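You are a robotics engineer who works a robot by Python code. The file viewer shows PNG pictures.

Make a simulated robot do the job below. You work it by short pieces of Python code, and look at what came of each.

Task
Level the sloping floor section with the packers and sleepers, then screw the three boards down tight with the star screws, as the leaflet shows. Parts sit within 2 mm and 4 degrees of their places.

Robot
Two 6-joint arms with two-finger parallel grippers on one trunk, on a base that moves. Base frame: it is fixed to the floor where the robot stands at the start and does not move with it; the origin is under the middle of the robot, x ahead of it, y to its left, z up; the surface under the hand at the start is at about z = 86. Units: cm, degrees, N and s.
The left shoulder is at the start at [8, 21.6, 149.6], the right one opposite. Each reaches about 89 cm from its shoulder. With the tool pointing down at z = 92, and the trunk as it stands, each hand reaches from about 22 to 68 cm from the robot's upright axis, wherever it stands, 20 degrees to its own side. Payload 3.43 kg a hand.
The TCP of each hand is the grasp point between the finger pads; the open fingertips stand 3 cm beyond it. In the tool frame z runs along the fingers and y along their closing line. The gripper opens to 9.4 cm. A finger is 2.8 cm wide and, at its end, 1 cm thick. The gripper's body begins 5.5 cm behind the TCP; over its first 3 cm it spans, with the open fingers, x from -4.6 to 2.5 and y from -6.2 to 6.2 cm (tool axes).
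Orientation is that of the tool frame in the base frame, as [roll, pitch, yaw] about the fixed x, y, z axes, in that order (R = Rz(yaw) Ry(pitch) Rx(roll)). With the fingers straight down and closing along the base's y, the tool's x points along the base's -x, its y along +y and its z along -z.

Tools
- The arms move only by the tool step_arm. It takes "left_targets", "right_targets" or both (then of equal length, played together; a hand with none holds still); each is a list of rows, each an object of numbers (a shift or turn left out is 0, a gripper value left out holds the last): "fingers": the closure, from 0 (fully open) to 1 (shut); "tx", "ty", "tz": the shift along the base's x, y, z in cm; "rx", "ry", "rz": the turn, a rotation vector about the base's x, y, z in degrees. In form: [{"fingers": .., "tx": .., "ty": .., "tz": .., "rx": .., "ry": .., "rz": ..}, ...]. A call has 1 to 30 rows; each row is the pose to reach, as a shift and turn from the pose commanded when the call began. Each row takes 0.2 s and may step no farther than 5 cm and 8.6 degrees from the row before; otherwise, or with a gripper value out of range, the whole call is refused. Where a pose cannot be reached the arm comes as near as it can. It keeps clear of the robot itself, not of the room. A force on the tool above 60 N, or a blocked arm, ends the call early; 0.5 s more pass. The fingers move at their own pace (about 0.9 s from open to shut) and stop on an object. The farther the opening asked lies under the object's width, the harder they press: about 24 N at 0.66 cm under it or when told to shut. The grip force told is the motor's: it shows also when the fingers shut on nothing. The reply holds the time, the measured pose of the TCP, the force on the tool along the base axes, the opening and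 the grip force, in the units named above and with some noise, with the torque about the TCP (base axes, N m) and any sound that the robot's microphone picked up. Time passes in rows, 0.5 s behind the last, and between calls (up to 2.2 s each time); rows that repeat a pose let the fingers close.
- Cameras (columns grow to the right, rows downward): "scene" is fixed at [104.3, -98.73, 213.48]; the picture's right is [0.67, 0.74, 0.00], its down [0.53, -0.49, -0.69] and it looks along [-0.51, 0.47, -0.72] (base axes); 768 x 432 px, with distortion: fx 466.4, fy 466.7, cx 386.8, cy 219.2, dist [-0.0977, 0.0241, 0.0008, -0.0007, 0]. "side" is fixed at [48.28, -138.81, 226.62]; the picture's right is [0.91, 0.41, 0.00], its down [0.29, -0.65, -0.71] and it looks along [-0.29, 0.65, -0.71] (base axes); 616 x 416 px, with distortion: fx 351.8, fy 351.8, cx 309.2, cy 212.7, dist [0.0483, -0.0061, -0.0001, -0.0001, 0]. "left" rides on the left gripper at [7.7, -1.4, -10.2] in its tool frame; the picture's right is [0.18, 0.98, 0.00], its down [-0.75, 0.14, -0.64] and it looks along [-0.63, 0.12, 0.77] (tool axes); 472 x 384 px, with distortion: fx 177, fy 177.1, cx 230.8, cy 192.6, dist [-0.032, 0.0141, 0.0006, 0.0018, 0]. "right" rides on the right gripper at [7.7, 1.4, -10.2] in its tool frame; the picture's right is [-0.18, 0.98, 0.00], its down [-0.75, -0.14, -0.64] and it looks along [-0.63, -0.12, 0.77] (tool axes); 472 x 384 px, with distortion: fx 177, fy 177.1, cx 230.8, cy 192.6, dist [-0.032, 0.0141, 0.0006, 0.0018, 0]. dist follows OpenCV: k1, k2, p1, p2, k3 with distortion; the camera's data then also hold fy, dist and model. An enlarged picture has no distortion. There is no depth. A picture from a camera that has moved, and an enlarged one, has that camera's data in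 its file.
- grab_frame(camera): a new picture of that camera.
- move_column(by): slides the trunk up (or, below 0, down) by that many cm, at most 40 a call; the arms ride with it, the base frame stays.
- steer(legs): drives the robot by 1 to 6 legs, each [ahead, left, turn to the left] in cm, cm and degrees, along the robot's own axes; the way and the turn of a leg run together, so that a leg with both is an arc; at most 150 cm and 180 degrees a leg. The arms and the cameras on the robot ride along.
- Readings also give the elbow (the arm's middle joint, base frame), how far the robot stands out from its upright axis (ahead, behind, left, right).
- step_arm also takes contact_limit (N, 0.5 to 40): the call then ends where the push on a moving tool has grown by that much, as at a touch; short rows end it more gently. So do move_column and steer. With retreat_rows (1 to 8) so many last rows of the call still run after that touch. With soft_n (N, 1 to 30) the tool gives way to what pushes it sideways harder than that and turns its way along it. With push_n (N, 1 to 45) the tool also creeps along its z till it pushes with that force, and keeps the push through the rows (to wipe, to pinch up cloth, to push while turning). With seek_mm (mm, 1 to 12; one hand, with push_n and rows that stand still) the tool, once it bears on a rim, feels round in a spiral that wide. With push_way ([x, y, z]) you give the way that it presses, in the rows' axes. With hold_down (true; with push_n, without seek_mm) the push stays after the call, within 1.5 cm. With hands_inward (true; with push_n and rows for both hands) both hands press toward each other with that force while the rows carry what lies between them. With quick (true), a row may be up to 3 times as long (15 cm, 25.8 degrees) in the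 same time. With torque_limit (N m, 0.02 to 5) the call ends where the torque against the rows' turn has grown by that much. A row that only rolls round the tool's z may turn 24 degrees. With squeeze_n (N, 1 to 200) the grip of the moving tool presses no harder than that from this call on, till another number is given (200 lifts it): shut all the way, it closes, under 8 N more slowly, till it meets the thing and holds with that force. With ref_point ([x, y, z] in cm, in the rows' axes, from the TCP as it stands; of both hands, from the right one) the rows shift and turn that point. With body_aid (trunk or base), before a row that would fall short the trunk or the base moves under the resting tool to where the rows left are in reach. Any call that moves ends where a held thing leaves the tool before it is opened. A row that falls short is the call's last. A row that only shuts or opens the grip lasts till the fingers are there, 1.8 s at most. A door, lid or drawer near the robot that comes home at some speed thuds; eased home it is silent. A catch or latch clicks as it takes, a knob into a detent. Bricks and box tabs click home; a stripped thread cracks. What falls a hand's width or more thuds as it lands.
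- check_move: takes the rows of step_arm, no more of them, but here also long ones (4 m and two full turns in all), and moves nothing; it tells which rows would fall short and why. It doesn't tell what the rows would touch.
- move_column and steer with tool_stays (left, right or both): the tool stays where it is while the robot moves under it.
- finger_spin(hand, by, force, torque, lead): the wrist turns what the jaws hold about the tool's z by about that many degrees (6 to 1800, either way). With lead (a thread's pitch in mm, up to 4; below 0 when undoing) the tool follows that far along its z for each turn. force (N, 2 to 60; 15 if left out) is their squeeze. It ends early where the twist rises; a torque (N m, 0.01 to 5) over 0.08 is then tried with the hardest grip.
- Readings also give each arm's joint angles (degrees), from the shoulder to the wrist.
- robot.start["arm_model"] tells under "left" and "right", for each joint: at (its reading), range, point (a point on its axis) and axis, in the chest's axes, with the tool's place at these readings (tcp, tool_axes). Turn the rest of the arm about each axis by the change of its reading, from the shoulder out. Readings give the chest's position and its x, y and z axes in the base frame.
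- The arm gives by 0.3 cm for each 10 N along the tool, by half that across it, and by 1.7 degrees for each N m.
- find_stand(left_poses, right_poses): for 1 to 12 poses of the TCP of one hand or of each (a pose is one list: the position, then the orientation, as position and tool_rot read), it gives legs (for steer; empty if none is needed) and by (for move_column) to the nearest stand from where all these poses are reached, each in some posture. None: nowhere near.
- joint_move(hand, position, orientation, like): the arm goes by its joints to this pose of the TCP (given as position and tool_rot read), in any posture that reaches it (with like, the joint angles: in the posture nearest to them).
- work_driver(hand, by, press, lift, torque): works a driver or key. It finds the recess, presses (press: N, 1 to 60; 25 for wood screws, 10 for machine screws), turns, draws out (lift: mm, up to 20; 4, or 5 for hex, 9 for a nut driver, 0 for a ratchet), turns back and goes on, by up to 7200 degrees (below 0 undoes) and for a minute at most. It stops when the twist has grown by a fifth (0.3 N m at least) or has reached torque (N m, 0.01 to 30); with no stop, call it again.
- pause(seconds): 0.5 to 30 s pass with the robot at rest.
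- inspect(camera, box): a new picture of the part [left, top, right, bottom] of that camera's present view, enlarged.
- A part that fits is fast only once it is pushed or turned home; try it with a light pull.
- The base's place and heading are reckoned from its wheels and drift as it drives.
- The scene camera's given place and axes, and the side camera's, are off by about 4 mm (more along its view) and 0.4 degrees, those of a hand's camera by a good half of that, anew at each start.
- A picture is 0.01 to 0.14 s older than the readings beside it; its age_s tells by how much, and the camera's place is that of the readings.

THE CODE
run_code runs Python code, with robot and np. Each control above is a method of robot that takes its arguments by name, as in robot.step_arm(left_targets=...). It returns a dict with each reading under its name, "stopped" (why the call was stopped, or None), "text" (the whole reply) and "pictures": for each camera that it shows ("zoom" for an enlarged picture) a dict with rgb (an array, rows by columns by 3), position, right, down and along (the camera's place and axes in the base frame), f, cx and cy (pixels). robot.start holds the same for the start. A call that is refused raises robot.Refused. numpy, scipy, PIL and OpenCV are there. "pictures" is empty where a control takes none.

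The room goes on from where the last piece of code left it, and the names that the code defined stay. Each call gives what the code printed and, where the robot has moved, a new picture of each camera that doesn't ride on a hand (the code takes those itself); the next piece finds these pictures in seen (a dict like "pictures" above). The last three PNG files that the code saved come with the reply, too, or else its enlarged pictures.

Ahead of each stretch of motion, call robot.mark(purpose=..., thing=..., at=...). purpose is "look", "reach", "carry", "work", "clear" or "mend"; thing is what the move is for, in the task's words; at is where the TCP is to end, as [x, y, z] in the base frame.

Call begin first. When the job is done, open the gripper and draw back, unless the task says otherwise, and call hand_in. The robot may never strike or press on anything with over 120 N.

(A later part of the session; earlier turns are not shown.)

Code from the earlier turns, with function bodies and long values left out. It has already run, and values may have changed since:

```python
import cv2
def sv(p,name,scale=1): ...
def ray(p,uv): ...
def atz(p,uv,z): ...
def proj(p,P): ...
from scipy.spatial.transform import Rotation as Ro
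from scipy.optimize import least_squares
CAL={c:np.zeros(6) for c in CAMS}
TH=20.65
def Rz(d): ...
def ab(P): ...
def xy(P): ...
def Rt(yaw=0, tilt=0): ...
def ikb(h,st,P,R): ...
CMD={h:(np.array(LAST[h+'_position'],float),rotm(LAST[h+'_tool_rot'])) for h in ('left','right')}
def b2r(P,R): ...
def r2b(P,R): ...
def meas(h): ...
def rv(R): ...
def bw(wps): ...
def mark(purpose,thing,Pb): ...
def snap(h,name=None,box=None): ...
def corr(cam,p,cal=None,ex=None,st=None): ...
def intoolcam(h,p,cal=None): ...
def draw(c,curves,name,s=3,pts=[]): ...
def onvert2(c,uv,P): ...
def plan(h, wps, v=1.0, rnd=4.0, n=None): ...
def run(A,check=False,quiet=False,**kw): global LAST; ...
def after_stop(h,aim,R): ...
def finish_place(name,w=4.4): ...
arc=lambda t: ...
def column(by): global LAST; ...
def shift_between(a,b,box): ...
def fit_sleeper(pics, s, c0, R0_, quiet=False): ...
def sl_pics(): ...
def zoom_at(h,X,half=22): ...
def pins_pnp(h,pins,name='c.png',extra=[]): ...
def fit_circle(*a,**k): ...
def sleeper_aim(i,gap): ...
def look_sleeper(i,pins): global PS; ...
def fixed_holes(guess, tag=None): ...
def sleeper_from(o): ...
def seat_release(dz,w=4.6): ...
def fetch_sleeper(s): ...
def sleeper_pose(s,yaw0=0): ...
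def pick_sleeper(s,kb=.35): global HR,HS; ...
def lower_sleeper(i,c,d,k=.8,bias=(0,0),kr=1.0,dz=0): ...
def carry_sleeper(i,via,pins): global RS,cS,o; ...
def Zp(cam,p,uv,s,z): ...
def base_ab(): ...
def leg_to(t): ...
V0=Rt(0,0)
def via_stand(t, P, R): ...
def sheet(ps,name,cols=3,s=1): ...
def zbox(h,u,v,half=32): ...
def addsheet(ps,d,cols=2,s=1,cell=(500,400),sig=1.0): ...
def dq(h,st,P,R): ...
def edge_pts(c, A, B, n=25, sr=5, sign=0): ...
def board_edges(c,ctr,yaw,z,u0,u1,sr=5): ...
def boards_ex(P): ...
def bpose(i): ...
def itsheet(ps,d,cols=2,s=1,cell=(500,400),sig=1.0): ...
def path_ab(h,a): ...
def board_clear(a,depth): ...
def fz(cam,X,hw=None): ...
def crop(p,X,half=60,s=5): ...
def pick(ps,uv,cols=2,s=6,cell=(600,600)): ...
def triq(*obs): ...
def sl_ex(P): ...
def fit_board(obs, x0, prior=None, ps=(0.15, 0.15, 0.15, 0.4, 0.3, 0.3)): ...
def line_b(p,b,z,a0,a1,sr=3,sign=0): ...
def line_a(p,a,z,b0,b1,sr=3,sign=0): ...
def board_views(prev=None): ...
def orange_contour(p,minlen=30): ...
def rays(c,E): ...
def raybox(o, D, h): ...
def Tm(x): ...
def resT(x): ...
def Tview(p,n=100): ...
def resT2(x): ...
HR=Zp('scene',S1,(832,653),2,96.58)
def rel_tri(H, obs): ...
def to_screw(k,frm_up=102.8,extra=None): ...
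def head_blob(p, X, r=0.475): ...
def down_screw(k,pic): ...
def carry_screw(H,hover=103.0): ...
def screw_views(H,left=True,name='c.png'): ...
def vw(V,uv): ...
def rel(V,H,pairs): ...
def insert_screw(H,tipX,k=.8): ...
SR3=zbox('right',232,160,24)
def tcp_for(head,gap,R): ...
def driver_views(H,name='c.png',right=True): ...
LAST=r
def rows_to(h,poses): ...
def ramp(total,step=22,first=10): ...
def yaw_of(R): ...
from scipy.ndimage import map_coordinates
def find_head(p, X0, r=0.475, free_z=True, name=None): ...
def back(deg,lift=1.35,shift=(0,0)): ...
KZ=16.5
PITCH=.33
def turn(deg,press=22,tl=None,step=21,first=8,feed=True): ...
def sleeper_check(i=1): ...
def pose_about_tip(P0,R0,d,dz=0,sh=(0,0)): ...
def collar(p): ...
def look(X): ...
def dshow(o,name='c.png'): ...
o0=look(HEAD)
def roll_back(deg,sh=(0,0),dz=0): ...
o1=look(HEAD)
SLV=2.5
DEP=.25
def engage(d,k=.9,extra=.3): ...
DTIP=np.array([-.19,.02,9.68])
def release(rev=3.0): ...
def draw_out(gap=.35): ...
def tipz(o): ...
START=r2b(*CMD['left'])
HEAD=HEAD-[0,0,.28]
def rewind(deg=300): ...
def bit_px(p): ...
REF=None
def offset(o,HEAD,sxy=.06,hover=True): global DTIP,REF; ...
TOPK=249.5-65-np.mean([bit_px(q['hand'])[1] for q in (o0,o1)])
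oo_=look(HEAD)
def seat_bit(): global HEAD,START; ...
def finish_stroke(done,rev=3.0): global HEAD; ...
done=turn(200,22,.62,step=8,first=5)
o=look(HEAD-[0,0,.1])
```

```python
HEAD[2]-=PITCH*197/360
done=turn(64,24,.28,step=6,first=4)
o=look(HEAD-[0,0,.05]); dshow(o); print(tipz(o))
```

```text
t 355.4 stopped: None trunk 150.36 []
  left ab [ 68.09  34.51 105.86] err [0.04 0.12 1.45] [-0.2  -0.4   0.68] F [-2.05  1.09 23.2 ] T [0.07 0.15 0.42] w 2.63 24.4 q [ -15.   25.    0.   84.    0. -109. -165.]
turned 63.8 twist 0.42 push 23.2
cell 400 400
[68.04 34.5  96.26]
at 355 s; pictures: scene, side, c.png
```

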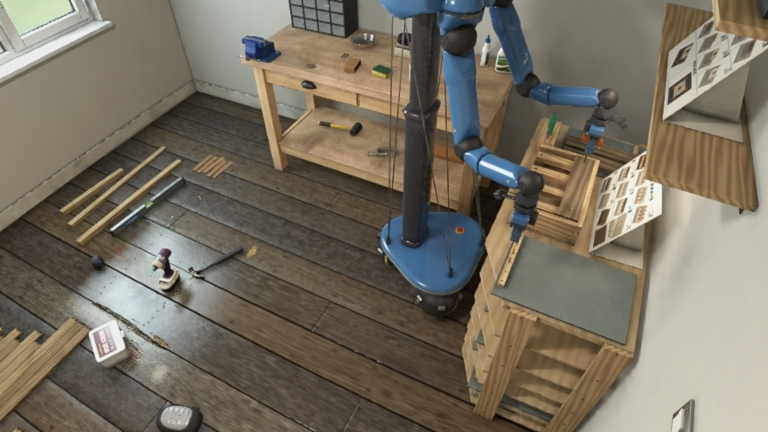

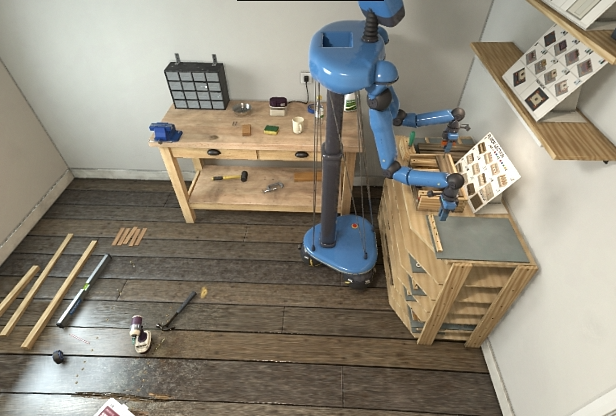

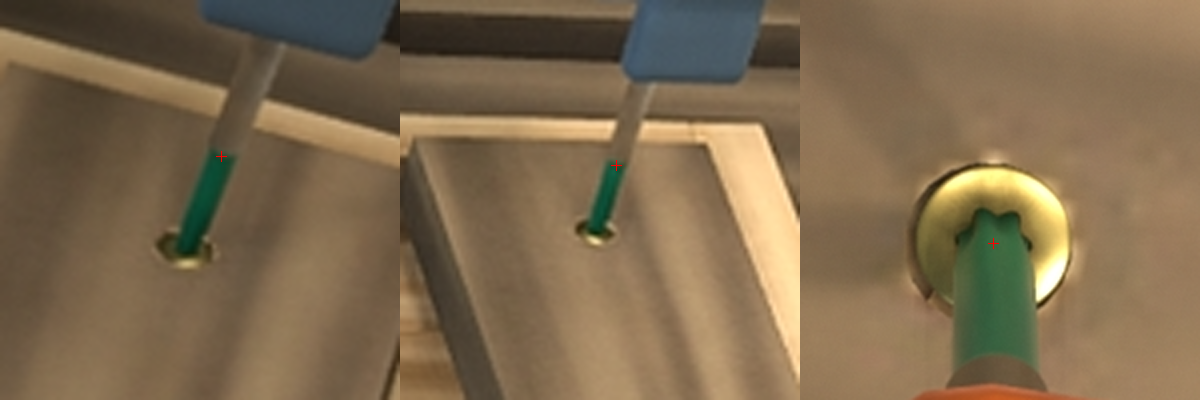

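```python
HEAD[2]=96.5+.056
finish_stroke(done,4.0)
rewind(180); seat_bit()
done=turn(150,25,.66,step=6,first=4,feed=False)
o=look(HEAD); dshow(o); print(tipz(o))
```

```text
t 356.1 stopped: None trunk 150.49 []
  left ab [ 68.07  34.52 105.88] err [0.01 0.12 0.15] [-0.17 -0.51 -0.02] F [ 1.5  -0.56  0.9 ] T [ 0.05 -0.18  0.03] w 2.59 24.5 q [ -15.   25.    0.   85.   -0. -109. -162.]
side load [1.85 0.52] shift [0.11 0.03] untwist 0
t 357.1 stopped: None trunk 150.51 []
  left ab [ 68.08  34.53 106.65] err [-0.08  0.1   0.23] [-0.09 -0.2  -0.02] F [-0.95  0.89 -0.7 ] T [-0.01  0.01  0.01] w 2.59 23.9 q [ -15.   25.    0.   86.    0. -111. -162.]
tip-head [ 0.   -0.02  0.48] head [68.04 34.59 96.5 ] cams 2 res 0.5 r 0.467 46 tip in tool [-0.26  0.05  9.68]
cell 400 400
t 359.4 stopped: None trunk 150.51 []
  left ab [ 67.62  34.6  106.53] err [-0.06  0.26  0.11] [-0.21  0.19 -0.02] F [ 0.05  0.41 -0.4 ] T [-0.03  0.01 -0.01] w 2.58 24.2 q [ -15.   25.    0.   86.    0. -111.   18.]
tip-head [-0.13 -0.01  0.43] head [68.01 34.58 96.5 ] cams 2 res 0.6 r 0.461 43 tip in tool [-0.25  0.02  9.68]
t 360.5 stopped: None trunk 150.52 []
  left ab [ 67.78  34.65 105.77] err [-0.01  0.3   0.33] [-0.19 -0.11 -0.22] F [ 0.79 -1.58  5.  ] T [-0.14 -0.05  0.01] w 2.58 23.6 q [ -15.   25.    0.   85.    0. -110.   18.]
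tip-head [ 0.02 -0.02 -0.26] head [68.02 34.56 96.5 ] cams 2 res 1.0 r 0.463 44 tip in tool [-0.25  0.02  9.68]
cell 400 400
t 364.3 stopped: stopped in row 15 (left hand): the torque grew by the amount asked; the commanded pose is now the measured one trunk 150.47 ['stopped in row 15 (left hand): the torque grew by the amount asked; the commanded pose is now the measured one']
  left ab [ 68.21  34.73 105.65] err [0. 0. 0.] [0. 0. 0.] F [-2.98 -0.26  3.4 ] T [ 0.    0.32 -0.01] w 2.62 24.3 q [ -14.   25.    0.   84.    0. -110.  -52.]
turned 69.5 twist -0.01 push 3.4
cell 400 400
[68.14 34.5  96.24]
at 364 s; pictures: scene, side, c.png
```

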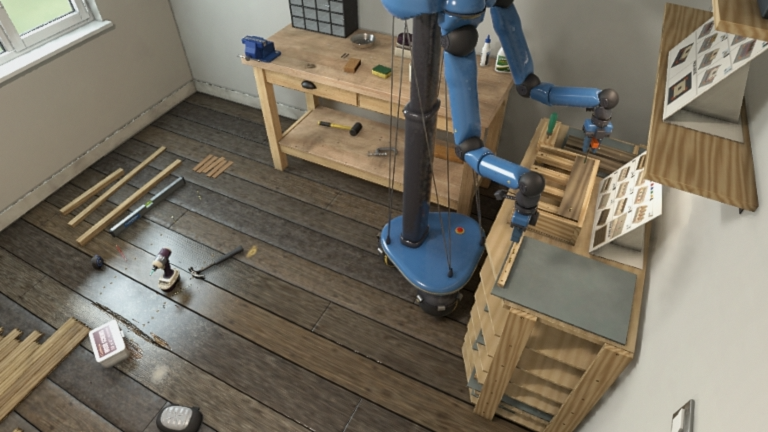

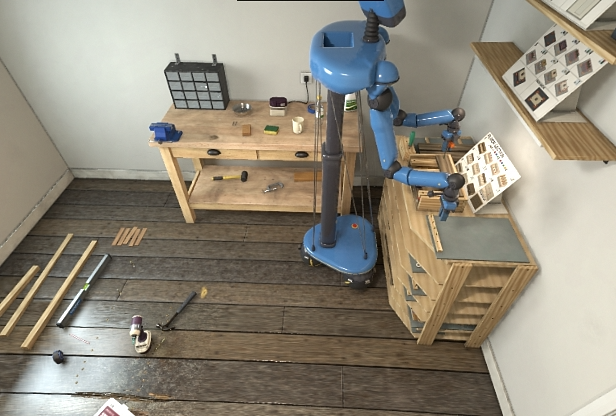

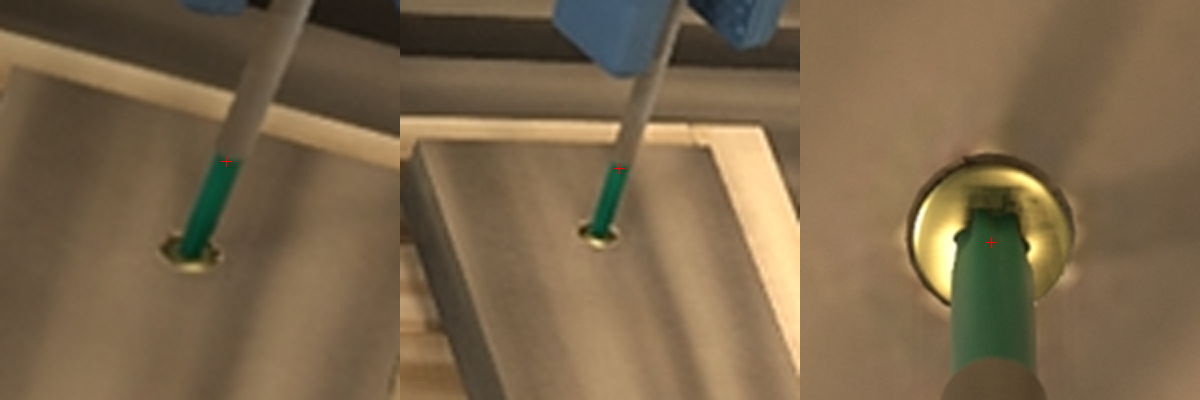

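```python
def turn(deg,press=22,tl=None,step=21,first=8,feed=True,sh=(0,0)):
    P0,R0=r2b(*CMD['left']); F0=LAST['left_ft_force'][2]+.6; dz=(press-F0)/KZ
    dy=ramp(-deg,step,first)
    poses=[pose_about_tip(P0,R0,0,-dz*.7,sh)] if dz>.3 else []
    poses+=[pose_about_tip(P0,R0,d,-dz+(PITCH*d/360 if feed else 0),sh) for d in dy]
    q0=LAST['left_joint angles'][6]
    r=run({'left':rows_to('left',poses)},**({'torque_limit':tl} if tl else {}))
    done=q0-r['left_joint angles'][6]
    print('turned',round(done,1),'twist',r['left_ft_torque'][2],'push',r['left_ft_force'][2]); return done
CMD['left']=meas('left')
z=snap('left',box=[190,110,300,200]); sv(z,'a.png',1.5)
done=turn(60,20,.76,step=4,first=3,feed=False,sh=(-.15,0))
z=snap('left',box=[190,110,300,200]); sv(z,'b.png',1.5)
o=look(HEAD); dshow(o); print(tipz(o))
```

```text
t 365.5 stopped: stopped in row 4 (left hand): the torque grew by the amount asked; the commanded pose is now the measured one trunk 150.48 ['stopped in row 4 (left hand): the torque grew by the amount asked; the commanded pose is now the measured one']
  left ab [ 68.21  34.71 105.68] err [0. 0. 0.] [0. 0. 0.] F [-3.82 -0.49  3.8 ] T [-0.06  0.31  0.3 ] w 2.61 24.1 q [ -14.   25.    0.   84.    0. -109.  -55.]
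turned 3.1 twist 0.3 push 3.8
cell 400 400
[68.15 34.5  96.24]
at 366 s; pictures: scene, side, a.png, b.png, c.png
```

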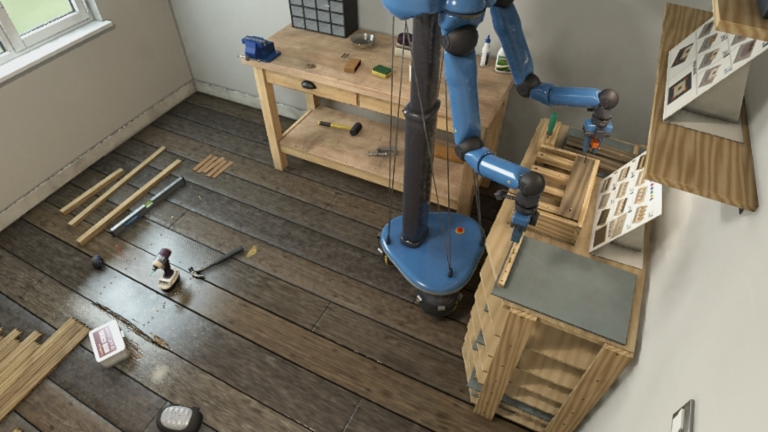

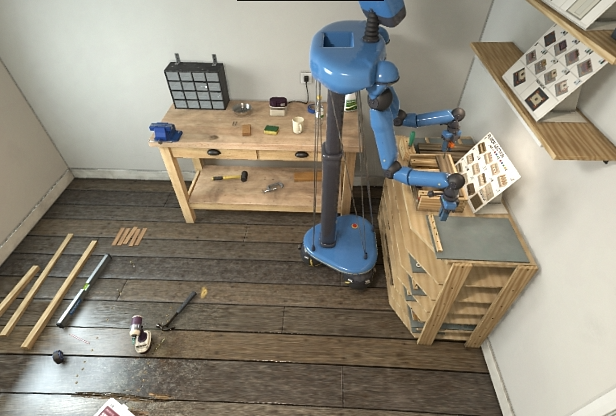

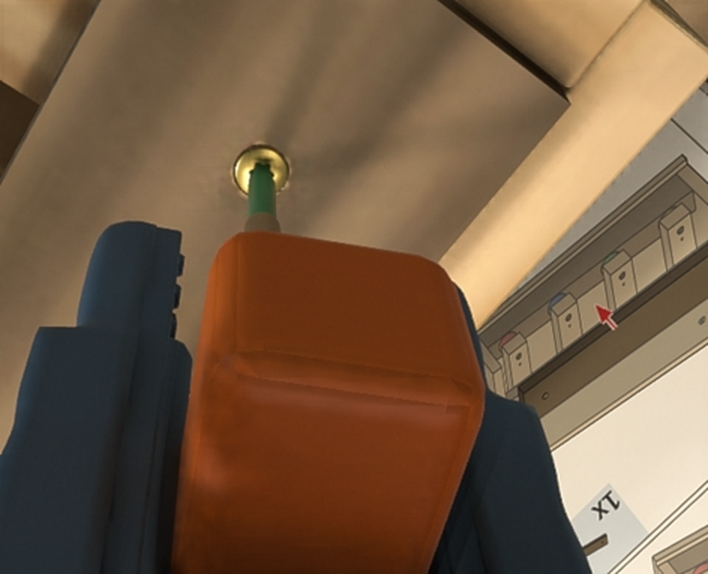

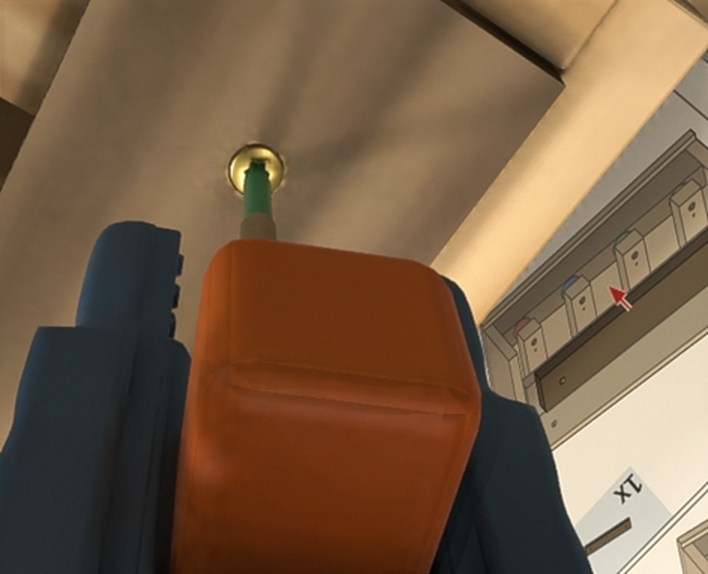

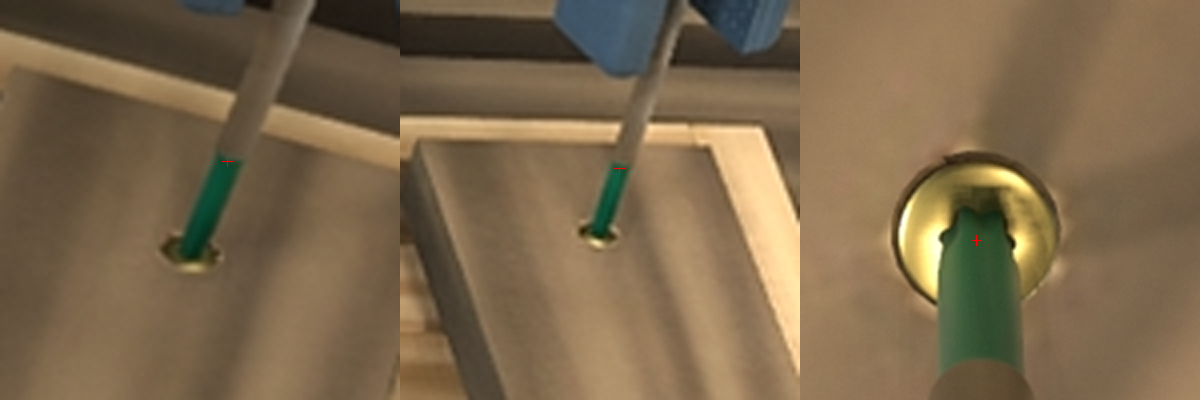

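```python
CMD['left']=meas('left'); DTIP=np.array([-.16,0,9.45])
mark('clear','star screw',(68.0,34.6,107.5))
P0,R0=r2b(*CMD['left'])
run({'left':rows_to('left',[pose_about_tip(P0,R0,1.5,0,(-.15,0)),pose_about_tip(P0,R0,2,0,(-.22,-.03))])})
draw_out(.5)
o=look(HEAD); d,H_=offset(o,HEAD); dshow(o)
def recess_phase(p,X,R,name=None):
    # angle of a lobe against the tool's x axis, about the vertical (ab), in -30..30
    c=corr(p['cam'],p); f=cv2.GaussianBlur(p['rgb'].astype(np.float32),(0,0),.6); g=np.log(f[...,:2].mean(2)+10)
    bad=cv2.dilate((f[...,1]>f[...,0]*1.12+2).astype(np.uint8),np.ones((5,5))).astype(np.float32)
    t=np.radians(np.arange(0,360,3)); a0=np.arctan2(R[1,0],R[0,0]); best=[]
    def S(im,Q): q=proj(c,Q); return map_coordinates(im,[q[:,1],q[:,0]],order=1)
    for ph in np.arange(-30,30,1.):
        sc=[]
        for da in(-.015,0,.015):
            for db in(-.015,0,.015):
                r_=.195+.033*np.cos(6*(t-a0-np.radians(ph))); U=np.stack([np.cos(t),np.sin(t),0*t],1)@Rz(TH).T; C=xy(X+[da,db,0])
                qi=C+U*(r_-.018)[:,None]; qo=C+U*(r_+.018)[:,None]; ok=(S(bad,qi)<.1)&(S(bad,qo)<.1)
                sc.append((np.clip(np.abs(S(g,qo)-S(g,qi)),0,.8)*ok).sum())
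        best.append(max(sc))
    best=np.array(best); ph=np.arange(-30,30,1.); z=(best*np.exp(1j*np.radians(6*ph))).sum(); phi=np.degrees(np.angle(z))/6
    if name:
        r_=.195+.033*np.cos(6*(t-a0-np.radians(phi))); U=np.stack([np.cos(t),np.sin(t),0*t],1)@Rz(TH).T
        q=dict(c); q['rgb']=np.ascontiguousarray(c['rgb'][100:240,175:315]); q['cx']-=175; q['cy']-=100; draw(q,[(xy(X)+U*r_[:,None],(255,0,0))],name,4)
    return round(phi,1),ph[best.argmax()],round(best.max()/best.mean(),2)
for q in (o0,o1,oo_,o): print(recess_phase(q['hand'],q['head'][0],q['R'],'a.png'))
print(sleeper_check(1))
```

```text
t 366.4 stopped: None trunk 150.51 []
  left ab [ 67.99  34.76 105.62] err [ 0.    0.09 -0.06] [-0.01 -0.76 -0.59] F [-0.31 -0.53  0.  ] T [-0.03  0.    0.  ] w 2.58 23.9 q [ -15.   24.    0.   85.    0. -109.  -53.]
side load [-0.01 -0.33] shift [-0.   -0.02] untwist 0
t 367.5 stopped: None trunk 150.51 []
  left ab [ 68.06  34.76 106.44] err [ 0.08  0.11 -0.03] [-0.46 -0.73 -0.49] F [-0.68  0.47 -0.8 ] T [ 0.01 -0.01  0.01] w 2.58 24.1 q [ -14.   25.    0.   86.    1. -110.  -53.]
tip-head [ 0.07 -0.07  0.42] head [68.13 34.57 96.51] cams 2 res 2.1 r 0.462 46 tip in tool [-0.2  -0.03  9.45]
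cell 400 400
(np.float64(27.9), np.float64(-30.0), np.float32(1.43))
(np.float64(-27.8), np.float64(-30.0), np.float32(1.43))
(np.float64(29.9), np.float64(-29.0), np.float32(1.4))
(np.float64(-28.9), np.float64(-28.0), np.float32(1.54))
Z2 [52.97 34.57 94.8 ] [0.0, 0.0] guess [52.92 34.47 94.8 ]
Z3 [60.57 34.6  94.77] [0.01, 0.01] guess [60.52 34.54 94.79]
{'Z2': array([52.97, 34.57, 94.8 ]), 'Z3': array([60.57, 34.6 , 94.77])}
at 367 s; pictures: scene, side, c.png, a.png
```

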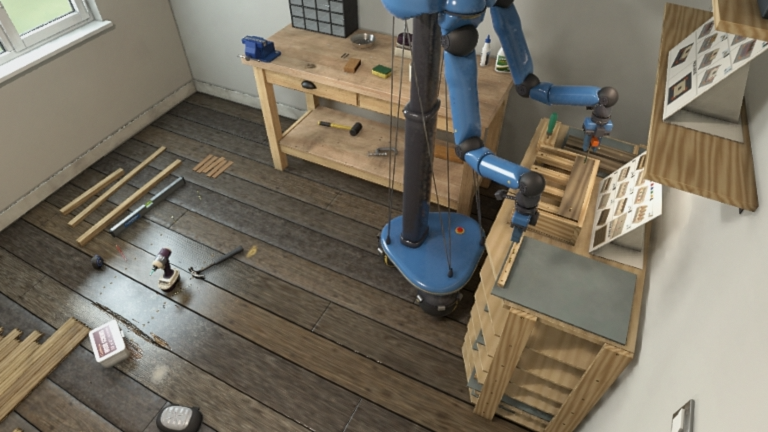

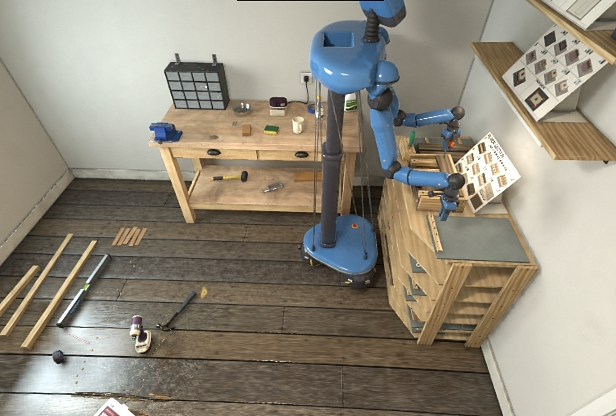

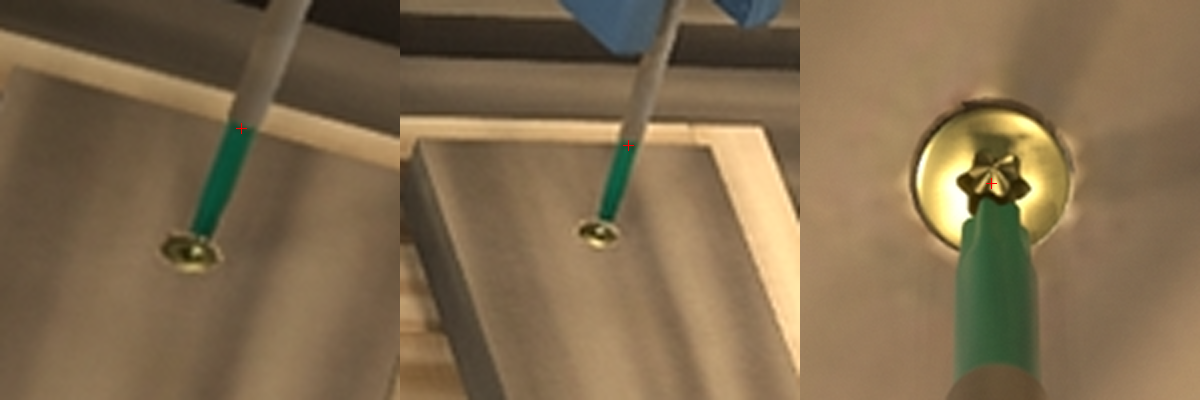

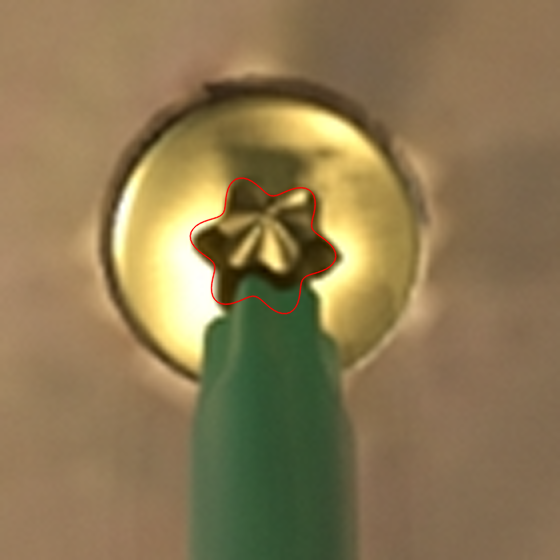

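```python
q=fz('scene',(68.2,4.6,97.5)); qc=crop(q,(68.2,4.6,97.5),50)
Xh,rr,uv,n_,sc=find_head(SR3,np.array([68.15,4.55,97.8])); print(Xh,rr,n_,sc)
phw=recess_phase(SR3,Xh,np.eye(3)); print('recess against a',phw)
def start_yaw(phw,P,qmax=166):
    # tool x lies at yaw+180; a lobe must lie at 30 (mod 60) from it
    s=base_ab(); q0=ikb('left',(*s,0),P,V0)['q'][6]; ymax=qmax-q0; y=(phw-30)%60
    return y+60*np.floor((ymax-y)/60),q0
HEAD=np.array([68.18,4.6,97.82]); YS,q0=start_yaw(phw[0],HEAD+[0,0,12]); print(YS,q0)
def travel(wps,y1,v=.9,rnd=4,e0=0.0):
    # path of the TCP through wps while the tool rolls to yaw y1
    P0,R0=r2b(*CMD['left']); y0=yaw_of(R0); s=base_ab(); qa=LAST['left_joint angles'][6]
    yc=qa-ikb('left',(*s,0),P0,V0)['q'][6]; y0=y0+360*np.round((yc-y0)/360)
    n=len(ramp(y1-y0,23,10))+1
    a=plan('left',bw([(w,R0) for w in wps]),v,rnd,n=n); n=len(a)
    k=np.arange(n); w=np.minimum(1,np.minimum(np.maximum(k,0)/2.3,(n-k)/2.3)); w=np.cumsum(w)/w.sum()
    Pp=[P for P,R in path_ab('left',a)]
    return [(P,Rt(y0+(y1-y0)*t) if t>0 else Rt(y0)) for P,t in zip(Pp,w)]
T1=tcp_for(HEAD,.6,Rt(YS)); DROP=4.5
P0,_=r2b(*CMD['left'])
ps=travel([P0+[0,-1,2.5],T1+[0,8,DROP],T1+[0,0,DROP]],YS); a=rows_to('left',ps); print(len(a))
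assert run({'left':a},check=True)
mark('carry','star driver',T1)
run({'left':a})
column(-DROP)
o=look(HEAD); d,H_=offset(o,HEAD,sxy=.15); dshow(o); print(recess_phase(o['hand'],o['head'][0],o['R'],'a.png'))
V=driver_views(HEAD,'b.png')
```

```text
[68.11  4.47 97.8 ] 0.4801448586714529 60 44.1
recess against a (np.float64(27.2), np.float64(29.0), np.float32(1.36))
117.2 41.701392405658765
11
11 rows left hand would fall short: row 11 (row 11: joint 6 at its end (1 is at the shoulder); short by 0.1 cm and 30.0 degrees; another posture of the arm reaches the last pose; with body_aid the robot looks for a place from which the rows are in reach)
Traceback (most recent call last):
  File "code152", line 21, in <module>
    assert run({'left':a},check=True)
           ~~~^^^^^^^^^^^^^^^^^^^^^^^
AssertionError
at 367 s; pictures: scene, side, 893_zoom.png
```

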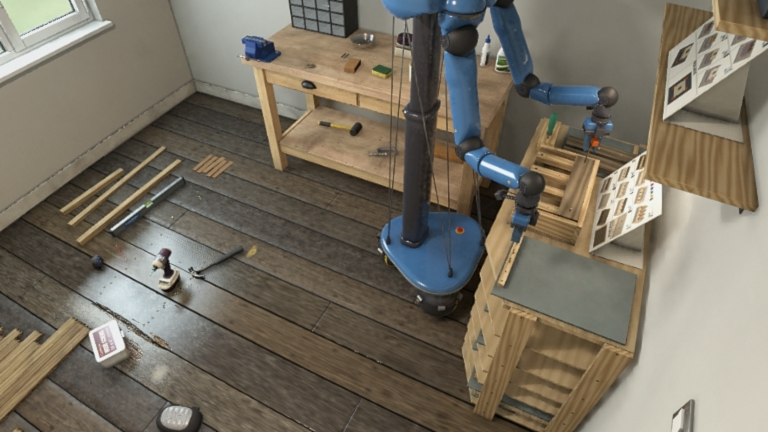

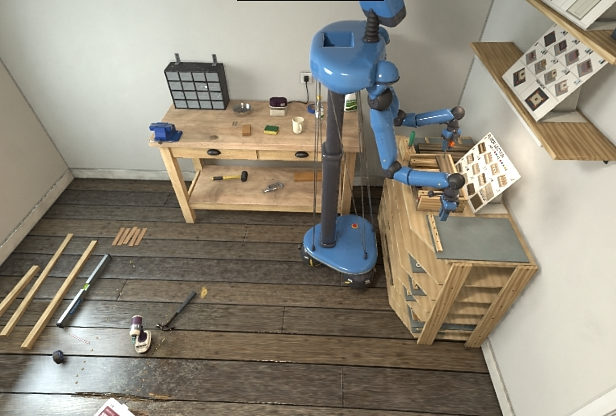

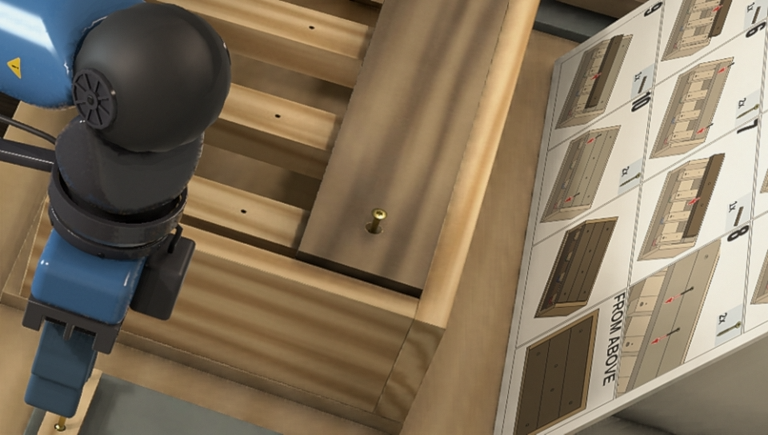

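```python
def unwrap(a):
    a=a.copy(); prev=np.zeros(3)
    for r_ in a:
        v=r_[3:6]; n=np.linalg.norm(v)
        if n>1:
            w=v*(1-360/n)
            if np.linalg.norm(w-prev)<np.linalg.norm(v-prev): r_[3:6]=w
        prev=r_[3:6].copy()
    return a
assert run({'left':unwrap(a)},check=True)
mark('carry','star driver',T1)
run({'left':a})
column(-DROP)
o=look(HEAD); d,H_=offset(o,HEAD,sxy=.15); dshow(o); print(recess_phase(o['hand'],o['head'][0],o['R'],'a.png'))
V=driver_views(HEAD,'b.png')
```

```text
Traceback (most recent call last):
  File "code153", line 12, in <module>
    run({'left':a})
    ~~~^^^^^^^^^^^^
  File "code34", line 23, in run
    r=robot.step_arm(**args,**kw); LAST=r; LOG.append(r)
Refused: row 2 steps farther than a row can; nothing moved
at 367 s; pictures: scene, side
```

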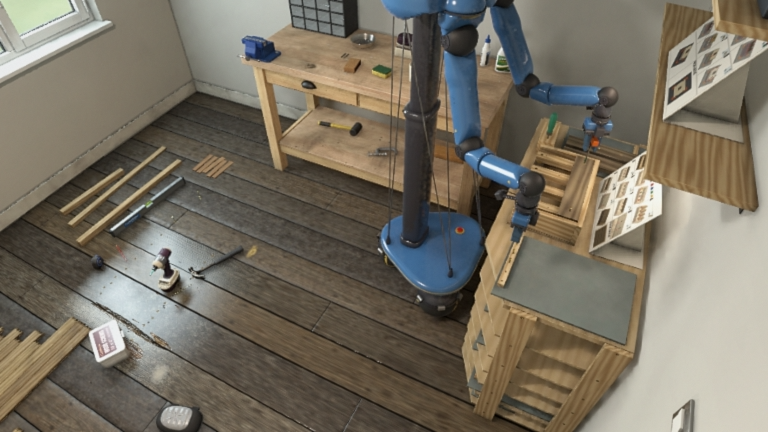

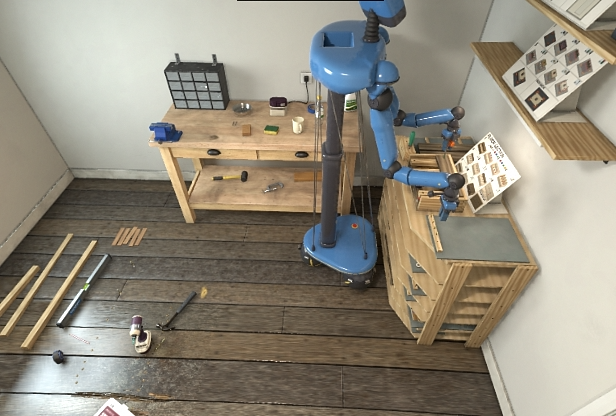

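```python
def travel(wps,y1,v=.9,rnd=4,h='left'):
    P0,R0=r2b(*CMD[h]); y0=yaw_of(R0); s=base_ab(); qa=LAST[h+'_joint angles'][6]
    yc=qa-ikb(h,(*s,0),P0,V0)['q'][6]; y0=y0+360*np.round((yc-y0)/360)
    n=len(ramp(y1-y0,8.3,4.2))
    a=plan(h,bw([(w,R0) for w in wps]),v,rnd,n=n); n=len(a)
    k=np.arange(n); w=np.minimum(1,np.minimum((k+1)*.51,(n-k)*.51)); w=np.cumsum(w)/w.sum()
    Pp=[P for P,R in path_ab(h,a)]; E=rv(R0@Rt(y0).T)
    return [(P,Ro.from_rotvec(np.radians(E*(1-t))).as_matrix()@Rt(y0+(y1-y0)*t)) for P,t in zip(Pp,w)]
ps=travel([P0+[0,-1,2.5],T1+[0,8,DROP],T1+[0,0,DROP]],YS); a=rows_to('left',ps); print(len(a))
assert run({'left':unwrap(a)},check=True)
mark('carry','star driver',T1)
run({'left':a})
column(-DROP)
o=look(HEAD); d,H_=offset(o,HEAD,sxy=.15); dshow(o); print(recess_phase(o['hand'],o['head'][0],o['R'],'a.png'))
V=driver_views(HEAD,'b.png')
```

```text
24
t 372.7 stopped: None trunk 150.51 []
  left ab [ 68.21   4.71 112.15] err [-0.05  0.26 -0.22] [ 0.04  0.81 -0.42] F [-0.54 -0.01 -1.  ] T [ 0.01 -0.03 -0.01] w 2.58 23.9 q [-41.  59.   0.  34.   0. -93. 158.]
t 373.8 stopped: None trunk 145.97 []
  left ab [ 68.17   4.7  107.79] err [-0.09  0.24 -0.04] [ 0.04  0.81 -0.52] F [ 0.62  0.51 -1.1 ] T [ 0.01  0.02 -0.01] w 2.58 24.2 q [-41.  59.   0.  34.   0. -93. 158.]
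  right ab [ 54.66 -21.33  99.57] err [-0.16  0.06 -0.09] [-0.2  -0.    0.18] F [-1.02 -0.15 -0.6 ] T [-0.01 -0.01  0.  ] w 2.02 0.1 q [  36.   14.    0.   97.   -0. -112.  -37.]
[-79.1, 4.9]
tip-head [-0.07  0.23  0.44] head [68.18  4.6  97.82] cams 1 res 0.0 r 0.465 49 tip in tool [-0.21  0.    9.45]
cell 400 400
(np.float64(-24.4), np.float64(-25.0), np.float32(1.36))
cell 600 600
at 374 s; pictures: scene, side, c.png, a.png, b.png
```

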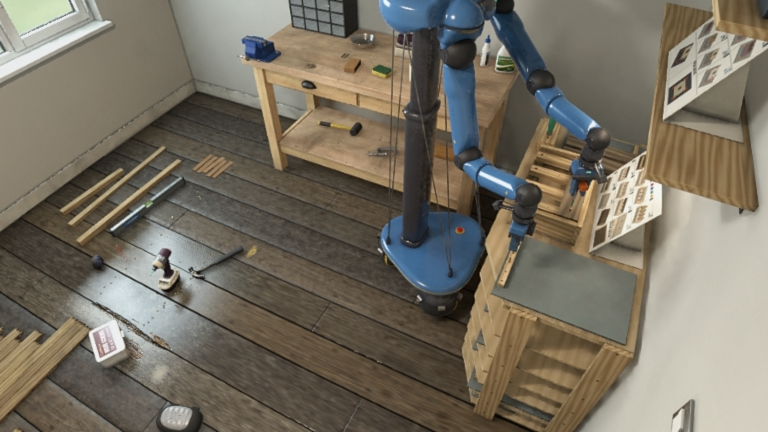

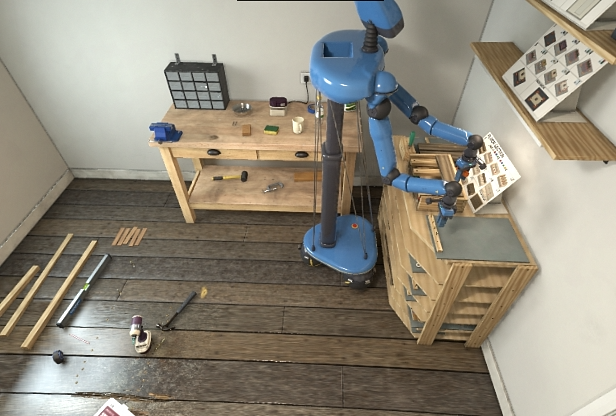

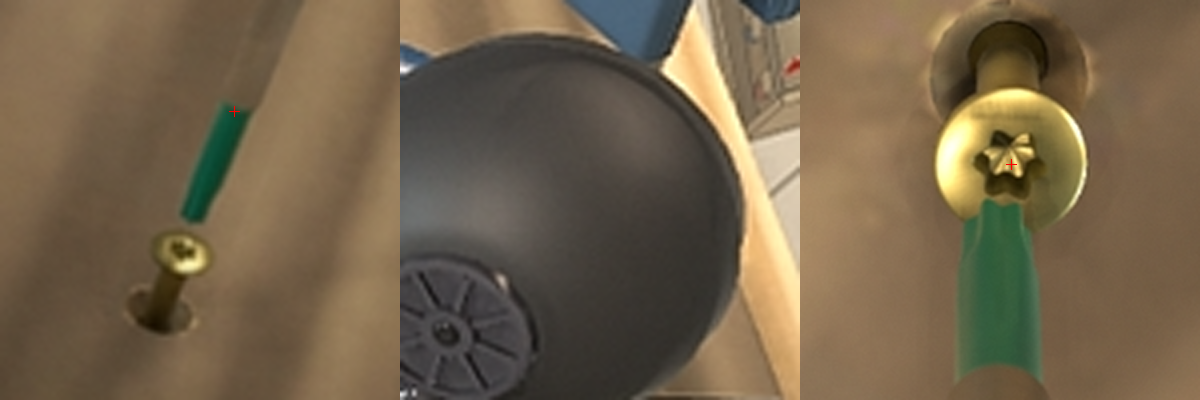

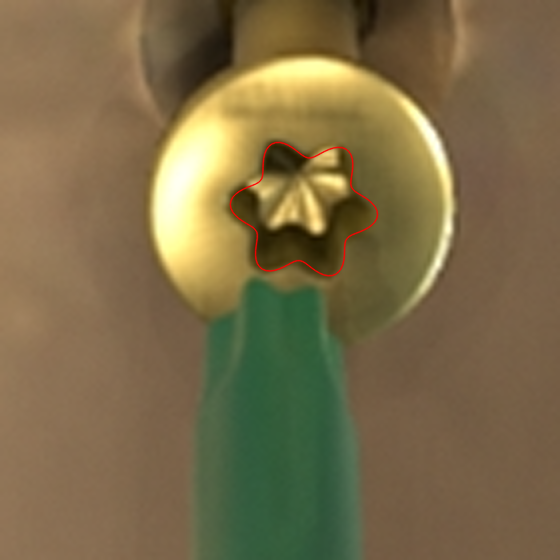

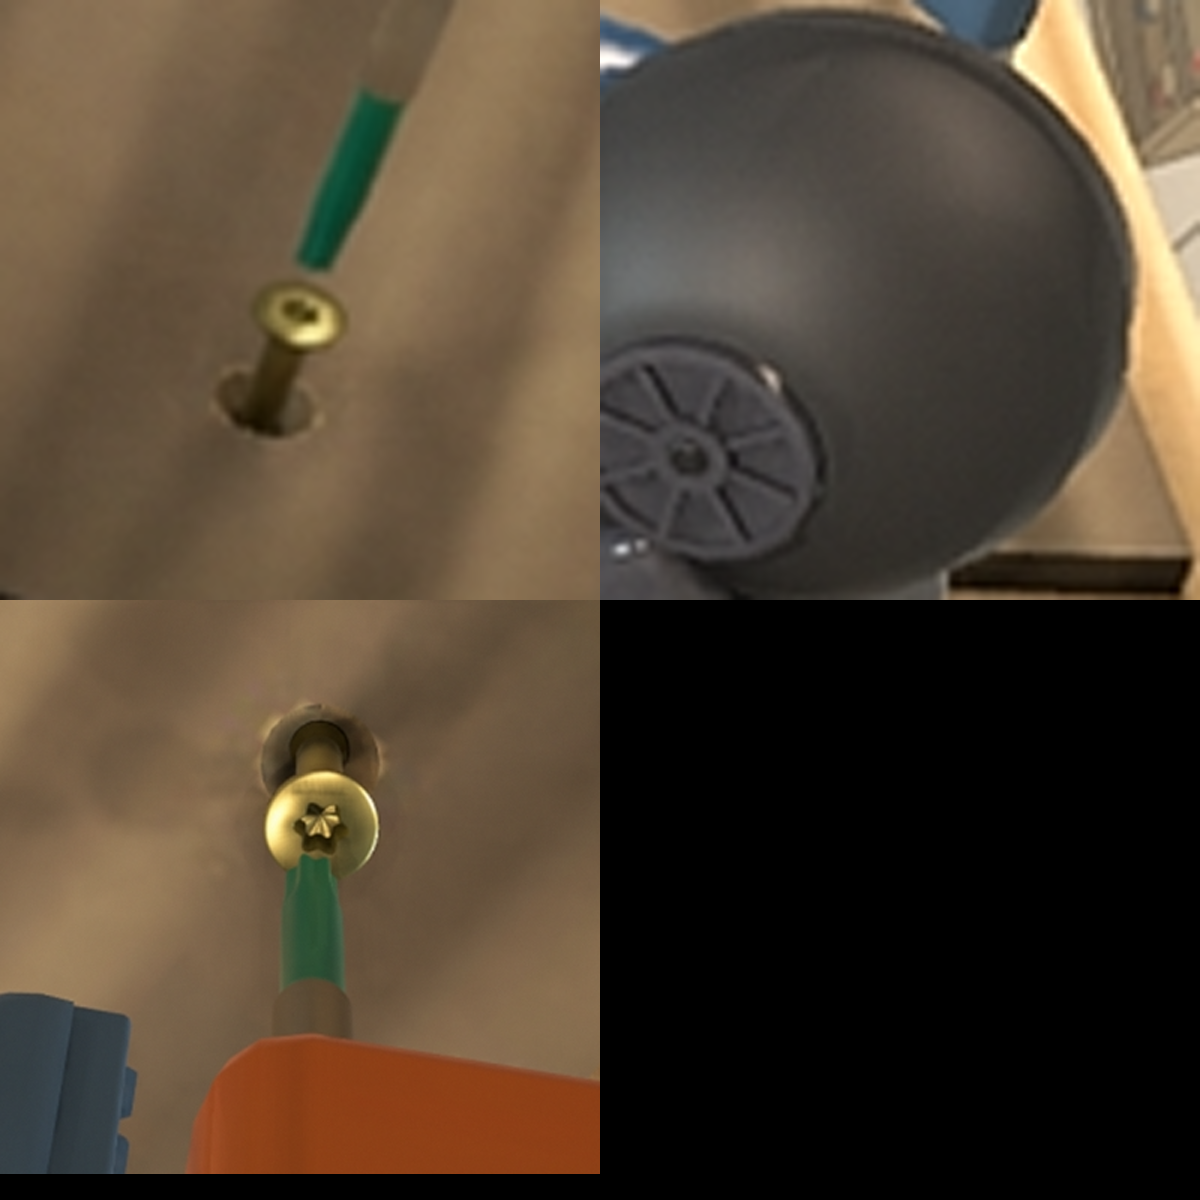

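```python
tipX=rel(V,HEAD,[((300,316),(314,264)),((322,826),(312.5,873.5))])
print(rel(V,HR,[((267,404),(300,316)),((320,762),(322,826))]))
def engage(d,k=.9,extra=.3,dyaw=0,level=False):
    P0,R0=r2b(*CMD['left']); g=d[2]; tip=P0+R0@DTIP-np.r_[k*d[:2],0]; R1=Rz(dyaw)@R0
    if level:
        # the measured lean is taken out, turning about the tip
        E=rv(r2b(*meas('left'))[1]@Rt(yaw_of(R0)).T); E[2]=0; R1=Ro.from_rotvec(np.radians(-E)).as_matrix()@R1
    aim=tip-R1@DTIP
    ps=[(aim-[0,0,g*.15],R1),(aim-[0,0,g*.4],R1)] if (dyaw or level) else [(aim-[0,0,g*.3],R1)]
    ps+=[(aim-[0,0,g*.8],R1),(aim-[0,0,g+DEP],R1),(aim-[0,0,g+DEP+extra],R1)]
    r=run({'left':rows_to('left',ps)})
    if level:
        P1,R1=r2b(*CMD['left']); CMD['left']=b2r(P1,Rt(yaw_of(R1)))
    return r
d=(d+(tipX-HEAD))/2
mark('work','star screw',(68.2,4.6,105.7))
engage(d,dyaw=5.6,level=True)
o=look(HEAD); d,H_=offset(o,HEAD,hover=False); dshow(o)
```

```text
scene hole seen at [68.21  4.74]; left hole seen at [68.08  4.62]; 
tip-hole [-0.04  0.19  0.55] res [0.2 0.2 0.  0. ]
scene hole seen at [68.23  4.7 ]; left hole seen at [68.13  4.56]; 
tip-hole [-0.04  0.05  1.25] res [-0.3 -0.3 -0.  -0.1]
[68.19  4.65 97.83]
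t 375.1 stopped: None trunk 146.15 []
  left ab [ 68.08   4.39 106.93] err [-0.1   0.1   0.14] [-0.05  0.39 -0.52] F [ 0.58 -0.43  5.1 ] T [-0.   -0.01  0.02] w 2.58 23.8 q [-42.  59.   0.  33.  -0. -91. 164.]
tip-head [-0.04  0.05 -0.45] head [68.19  4.6  97.82] cams 1 res 0.2 r 0.467 42 tip in tool [-0.21  0.    9.45]
cell 400 400
at 375 s; pictures: scene, side, c.png
```

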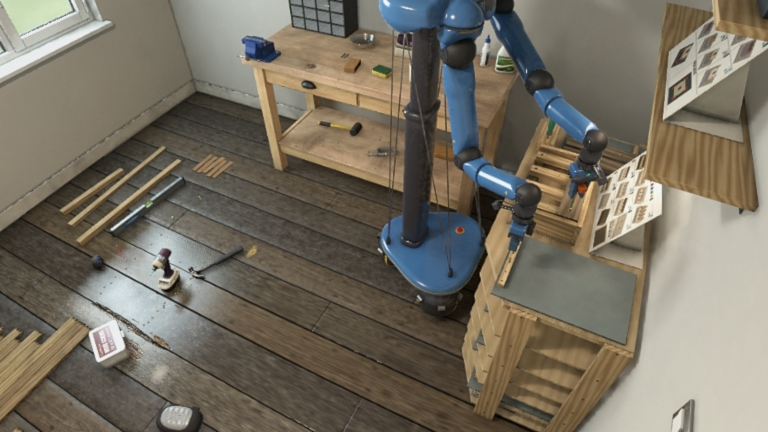

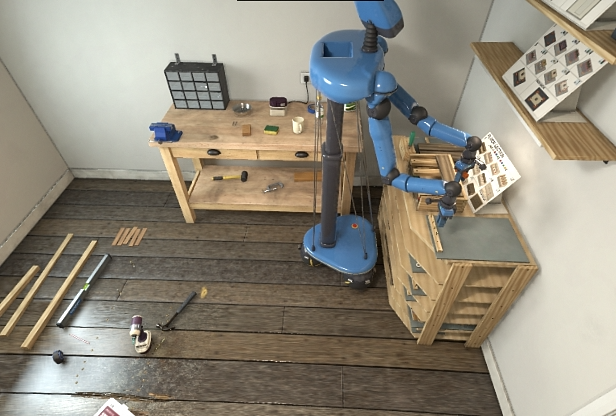

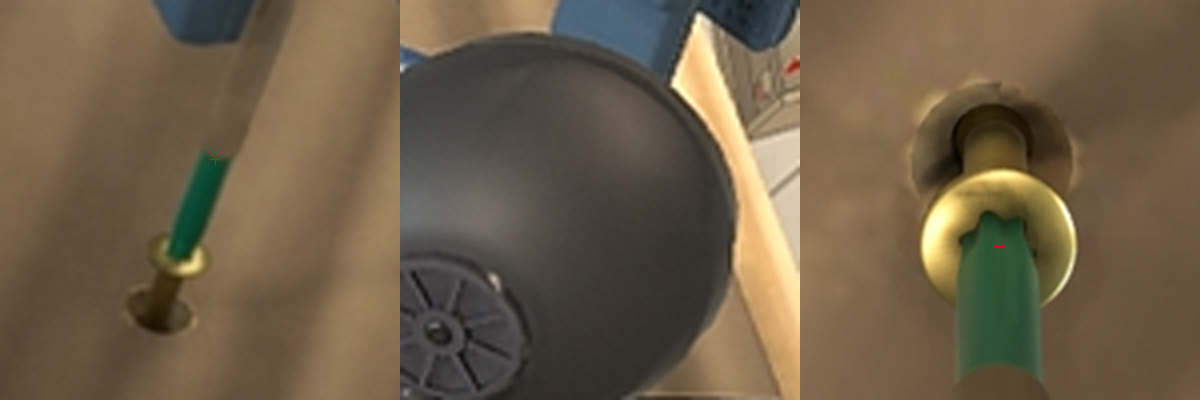

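```python
def head_from_engaged(o,z):
    Q=[ab(atz(corr(c_,o[c_][0]),o[c_][1],z-DEP+SLV)) for c_ in ('scene','side') if o[c_][1] is not None]
    return np.r_[np.mean(Q,0)[:2],z]
def proud(o,r=.55):
    # height of the head over the board, from the countersink's rim in the hand camera
    return None
HEAD=head_from_engaged(o,97.82); print(HEAD); START=r2b(*CMD['left']); c0=o['scene'][1]; q0_=o['scene'][0]
done=turn(329,24,.6)
release(3.0)
o=look(HEAD-[0,0,.28]); dshow(o)
print('tip z if straight down',ab(onvert2(corr('scene',o['scene'][0]),o['scene'][1],xy(HEAD)))[2]-SLV+DEP)
```

```text
[68.12  4.41 97.82]
t 379.3 stopped: None trunk 146.03 []
  left ab [ 68.05   4.33 106.73] err [-0.19 -0.02  1.35] [ 0.09 -0.49 -0.21] F [-1.04  1.78 22.4 ] T [0.22 0.08 0.18] w 2.58 24.1 q [ -42.   60.    0.   30.   -0.  -89. -164.]
turned 328.6 twist 0.18 push 22.4
t 380.1 stopped: None trunk 145.88 []
  left ab [ 68.17   4.57 106.65] err [-0.07  0.21  0.  ] [-0.35 -0.06 -0.52] F [ 0.51 -0.62 -0.5 ] T [-0.14 -0.09  0.01] w 2.58 23.9 q [ -41.   58.    0.   33.    0.  -91. -162.]
cell 400 400
tip z if straight down 97.59146704607363
at 380 s; pictures: scene, side, c.png
```

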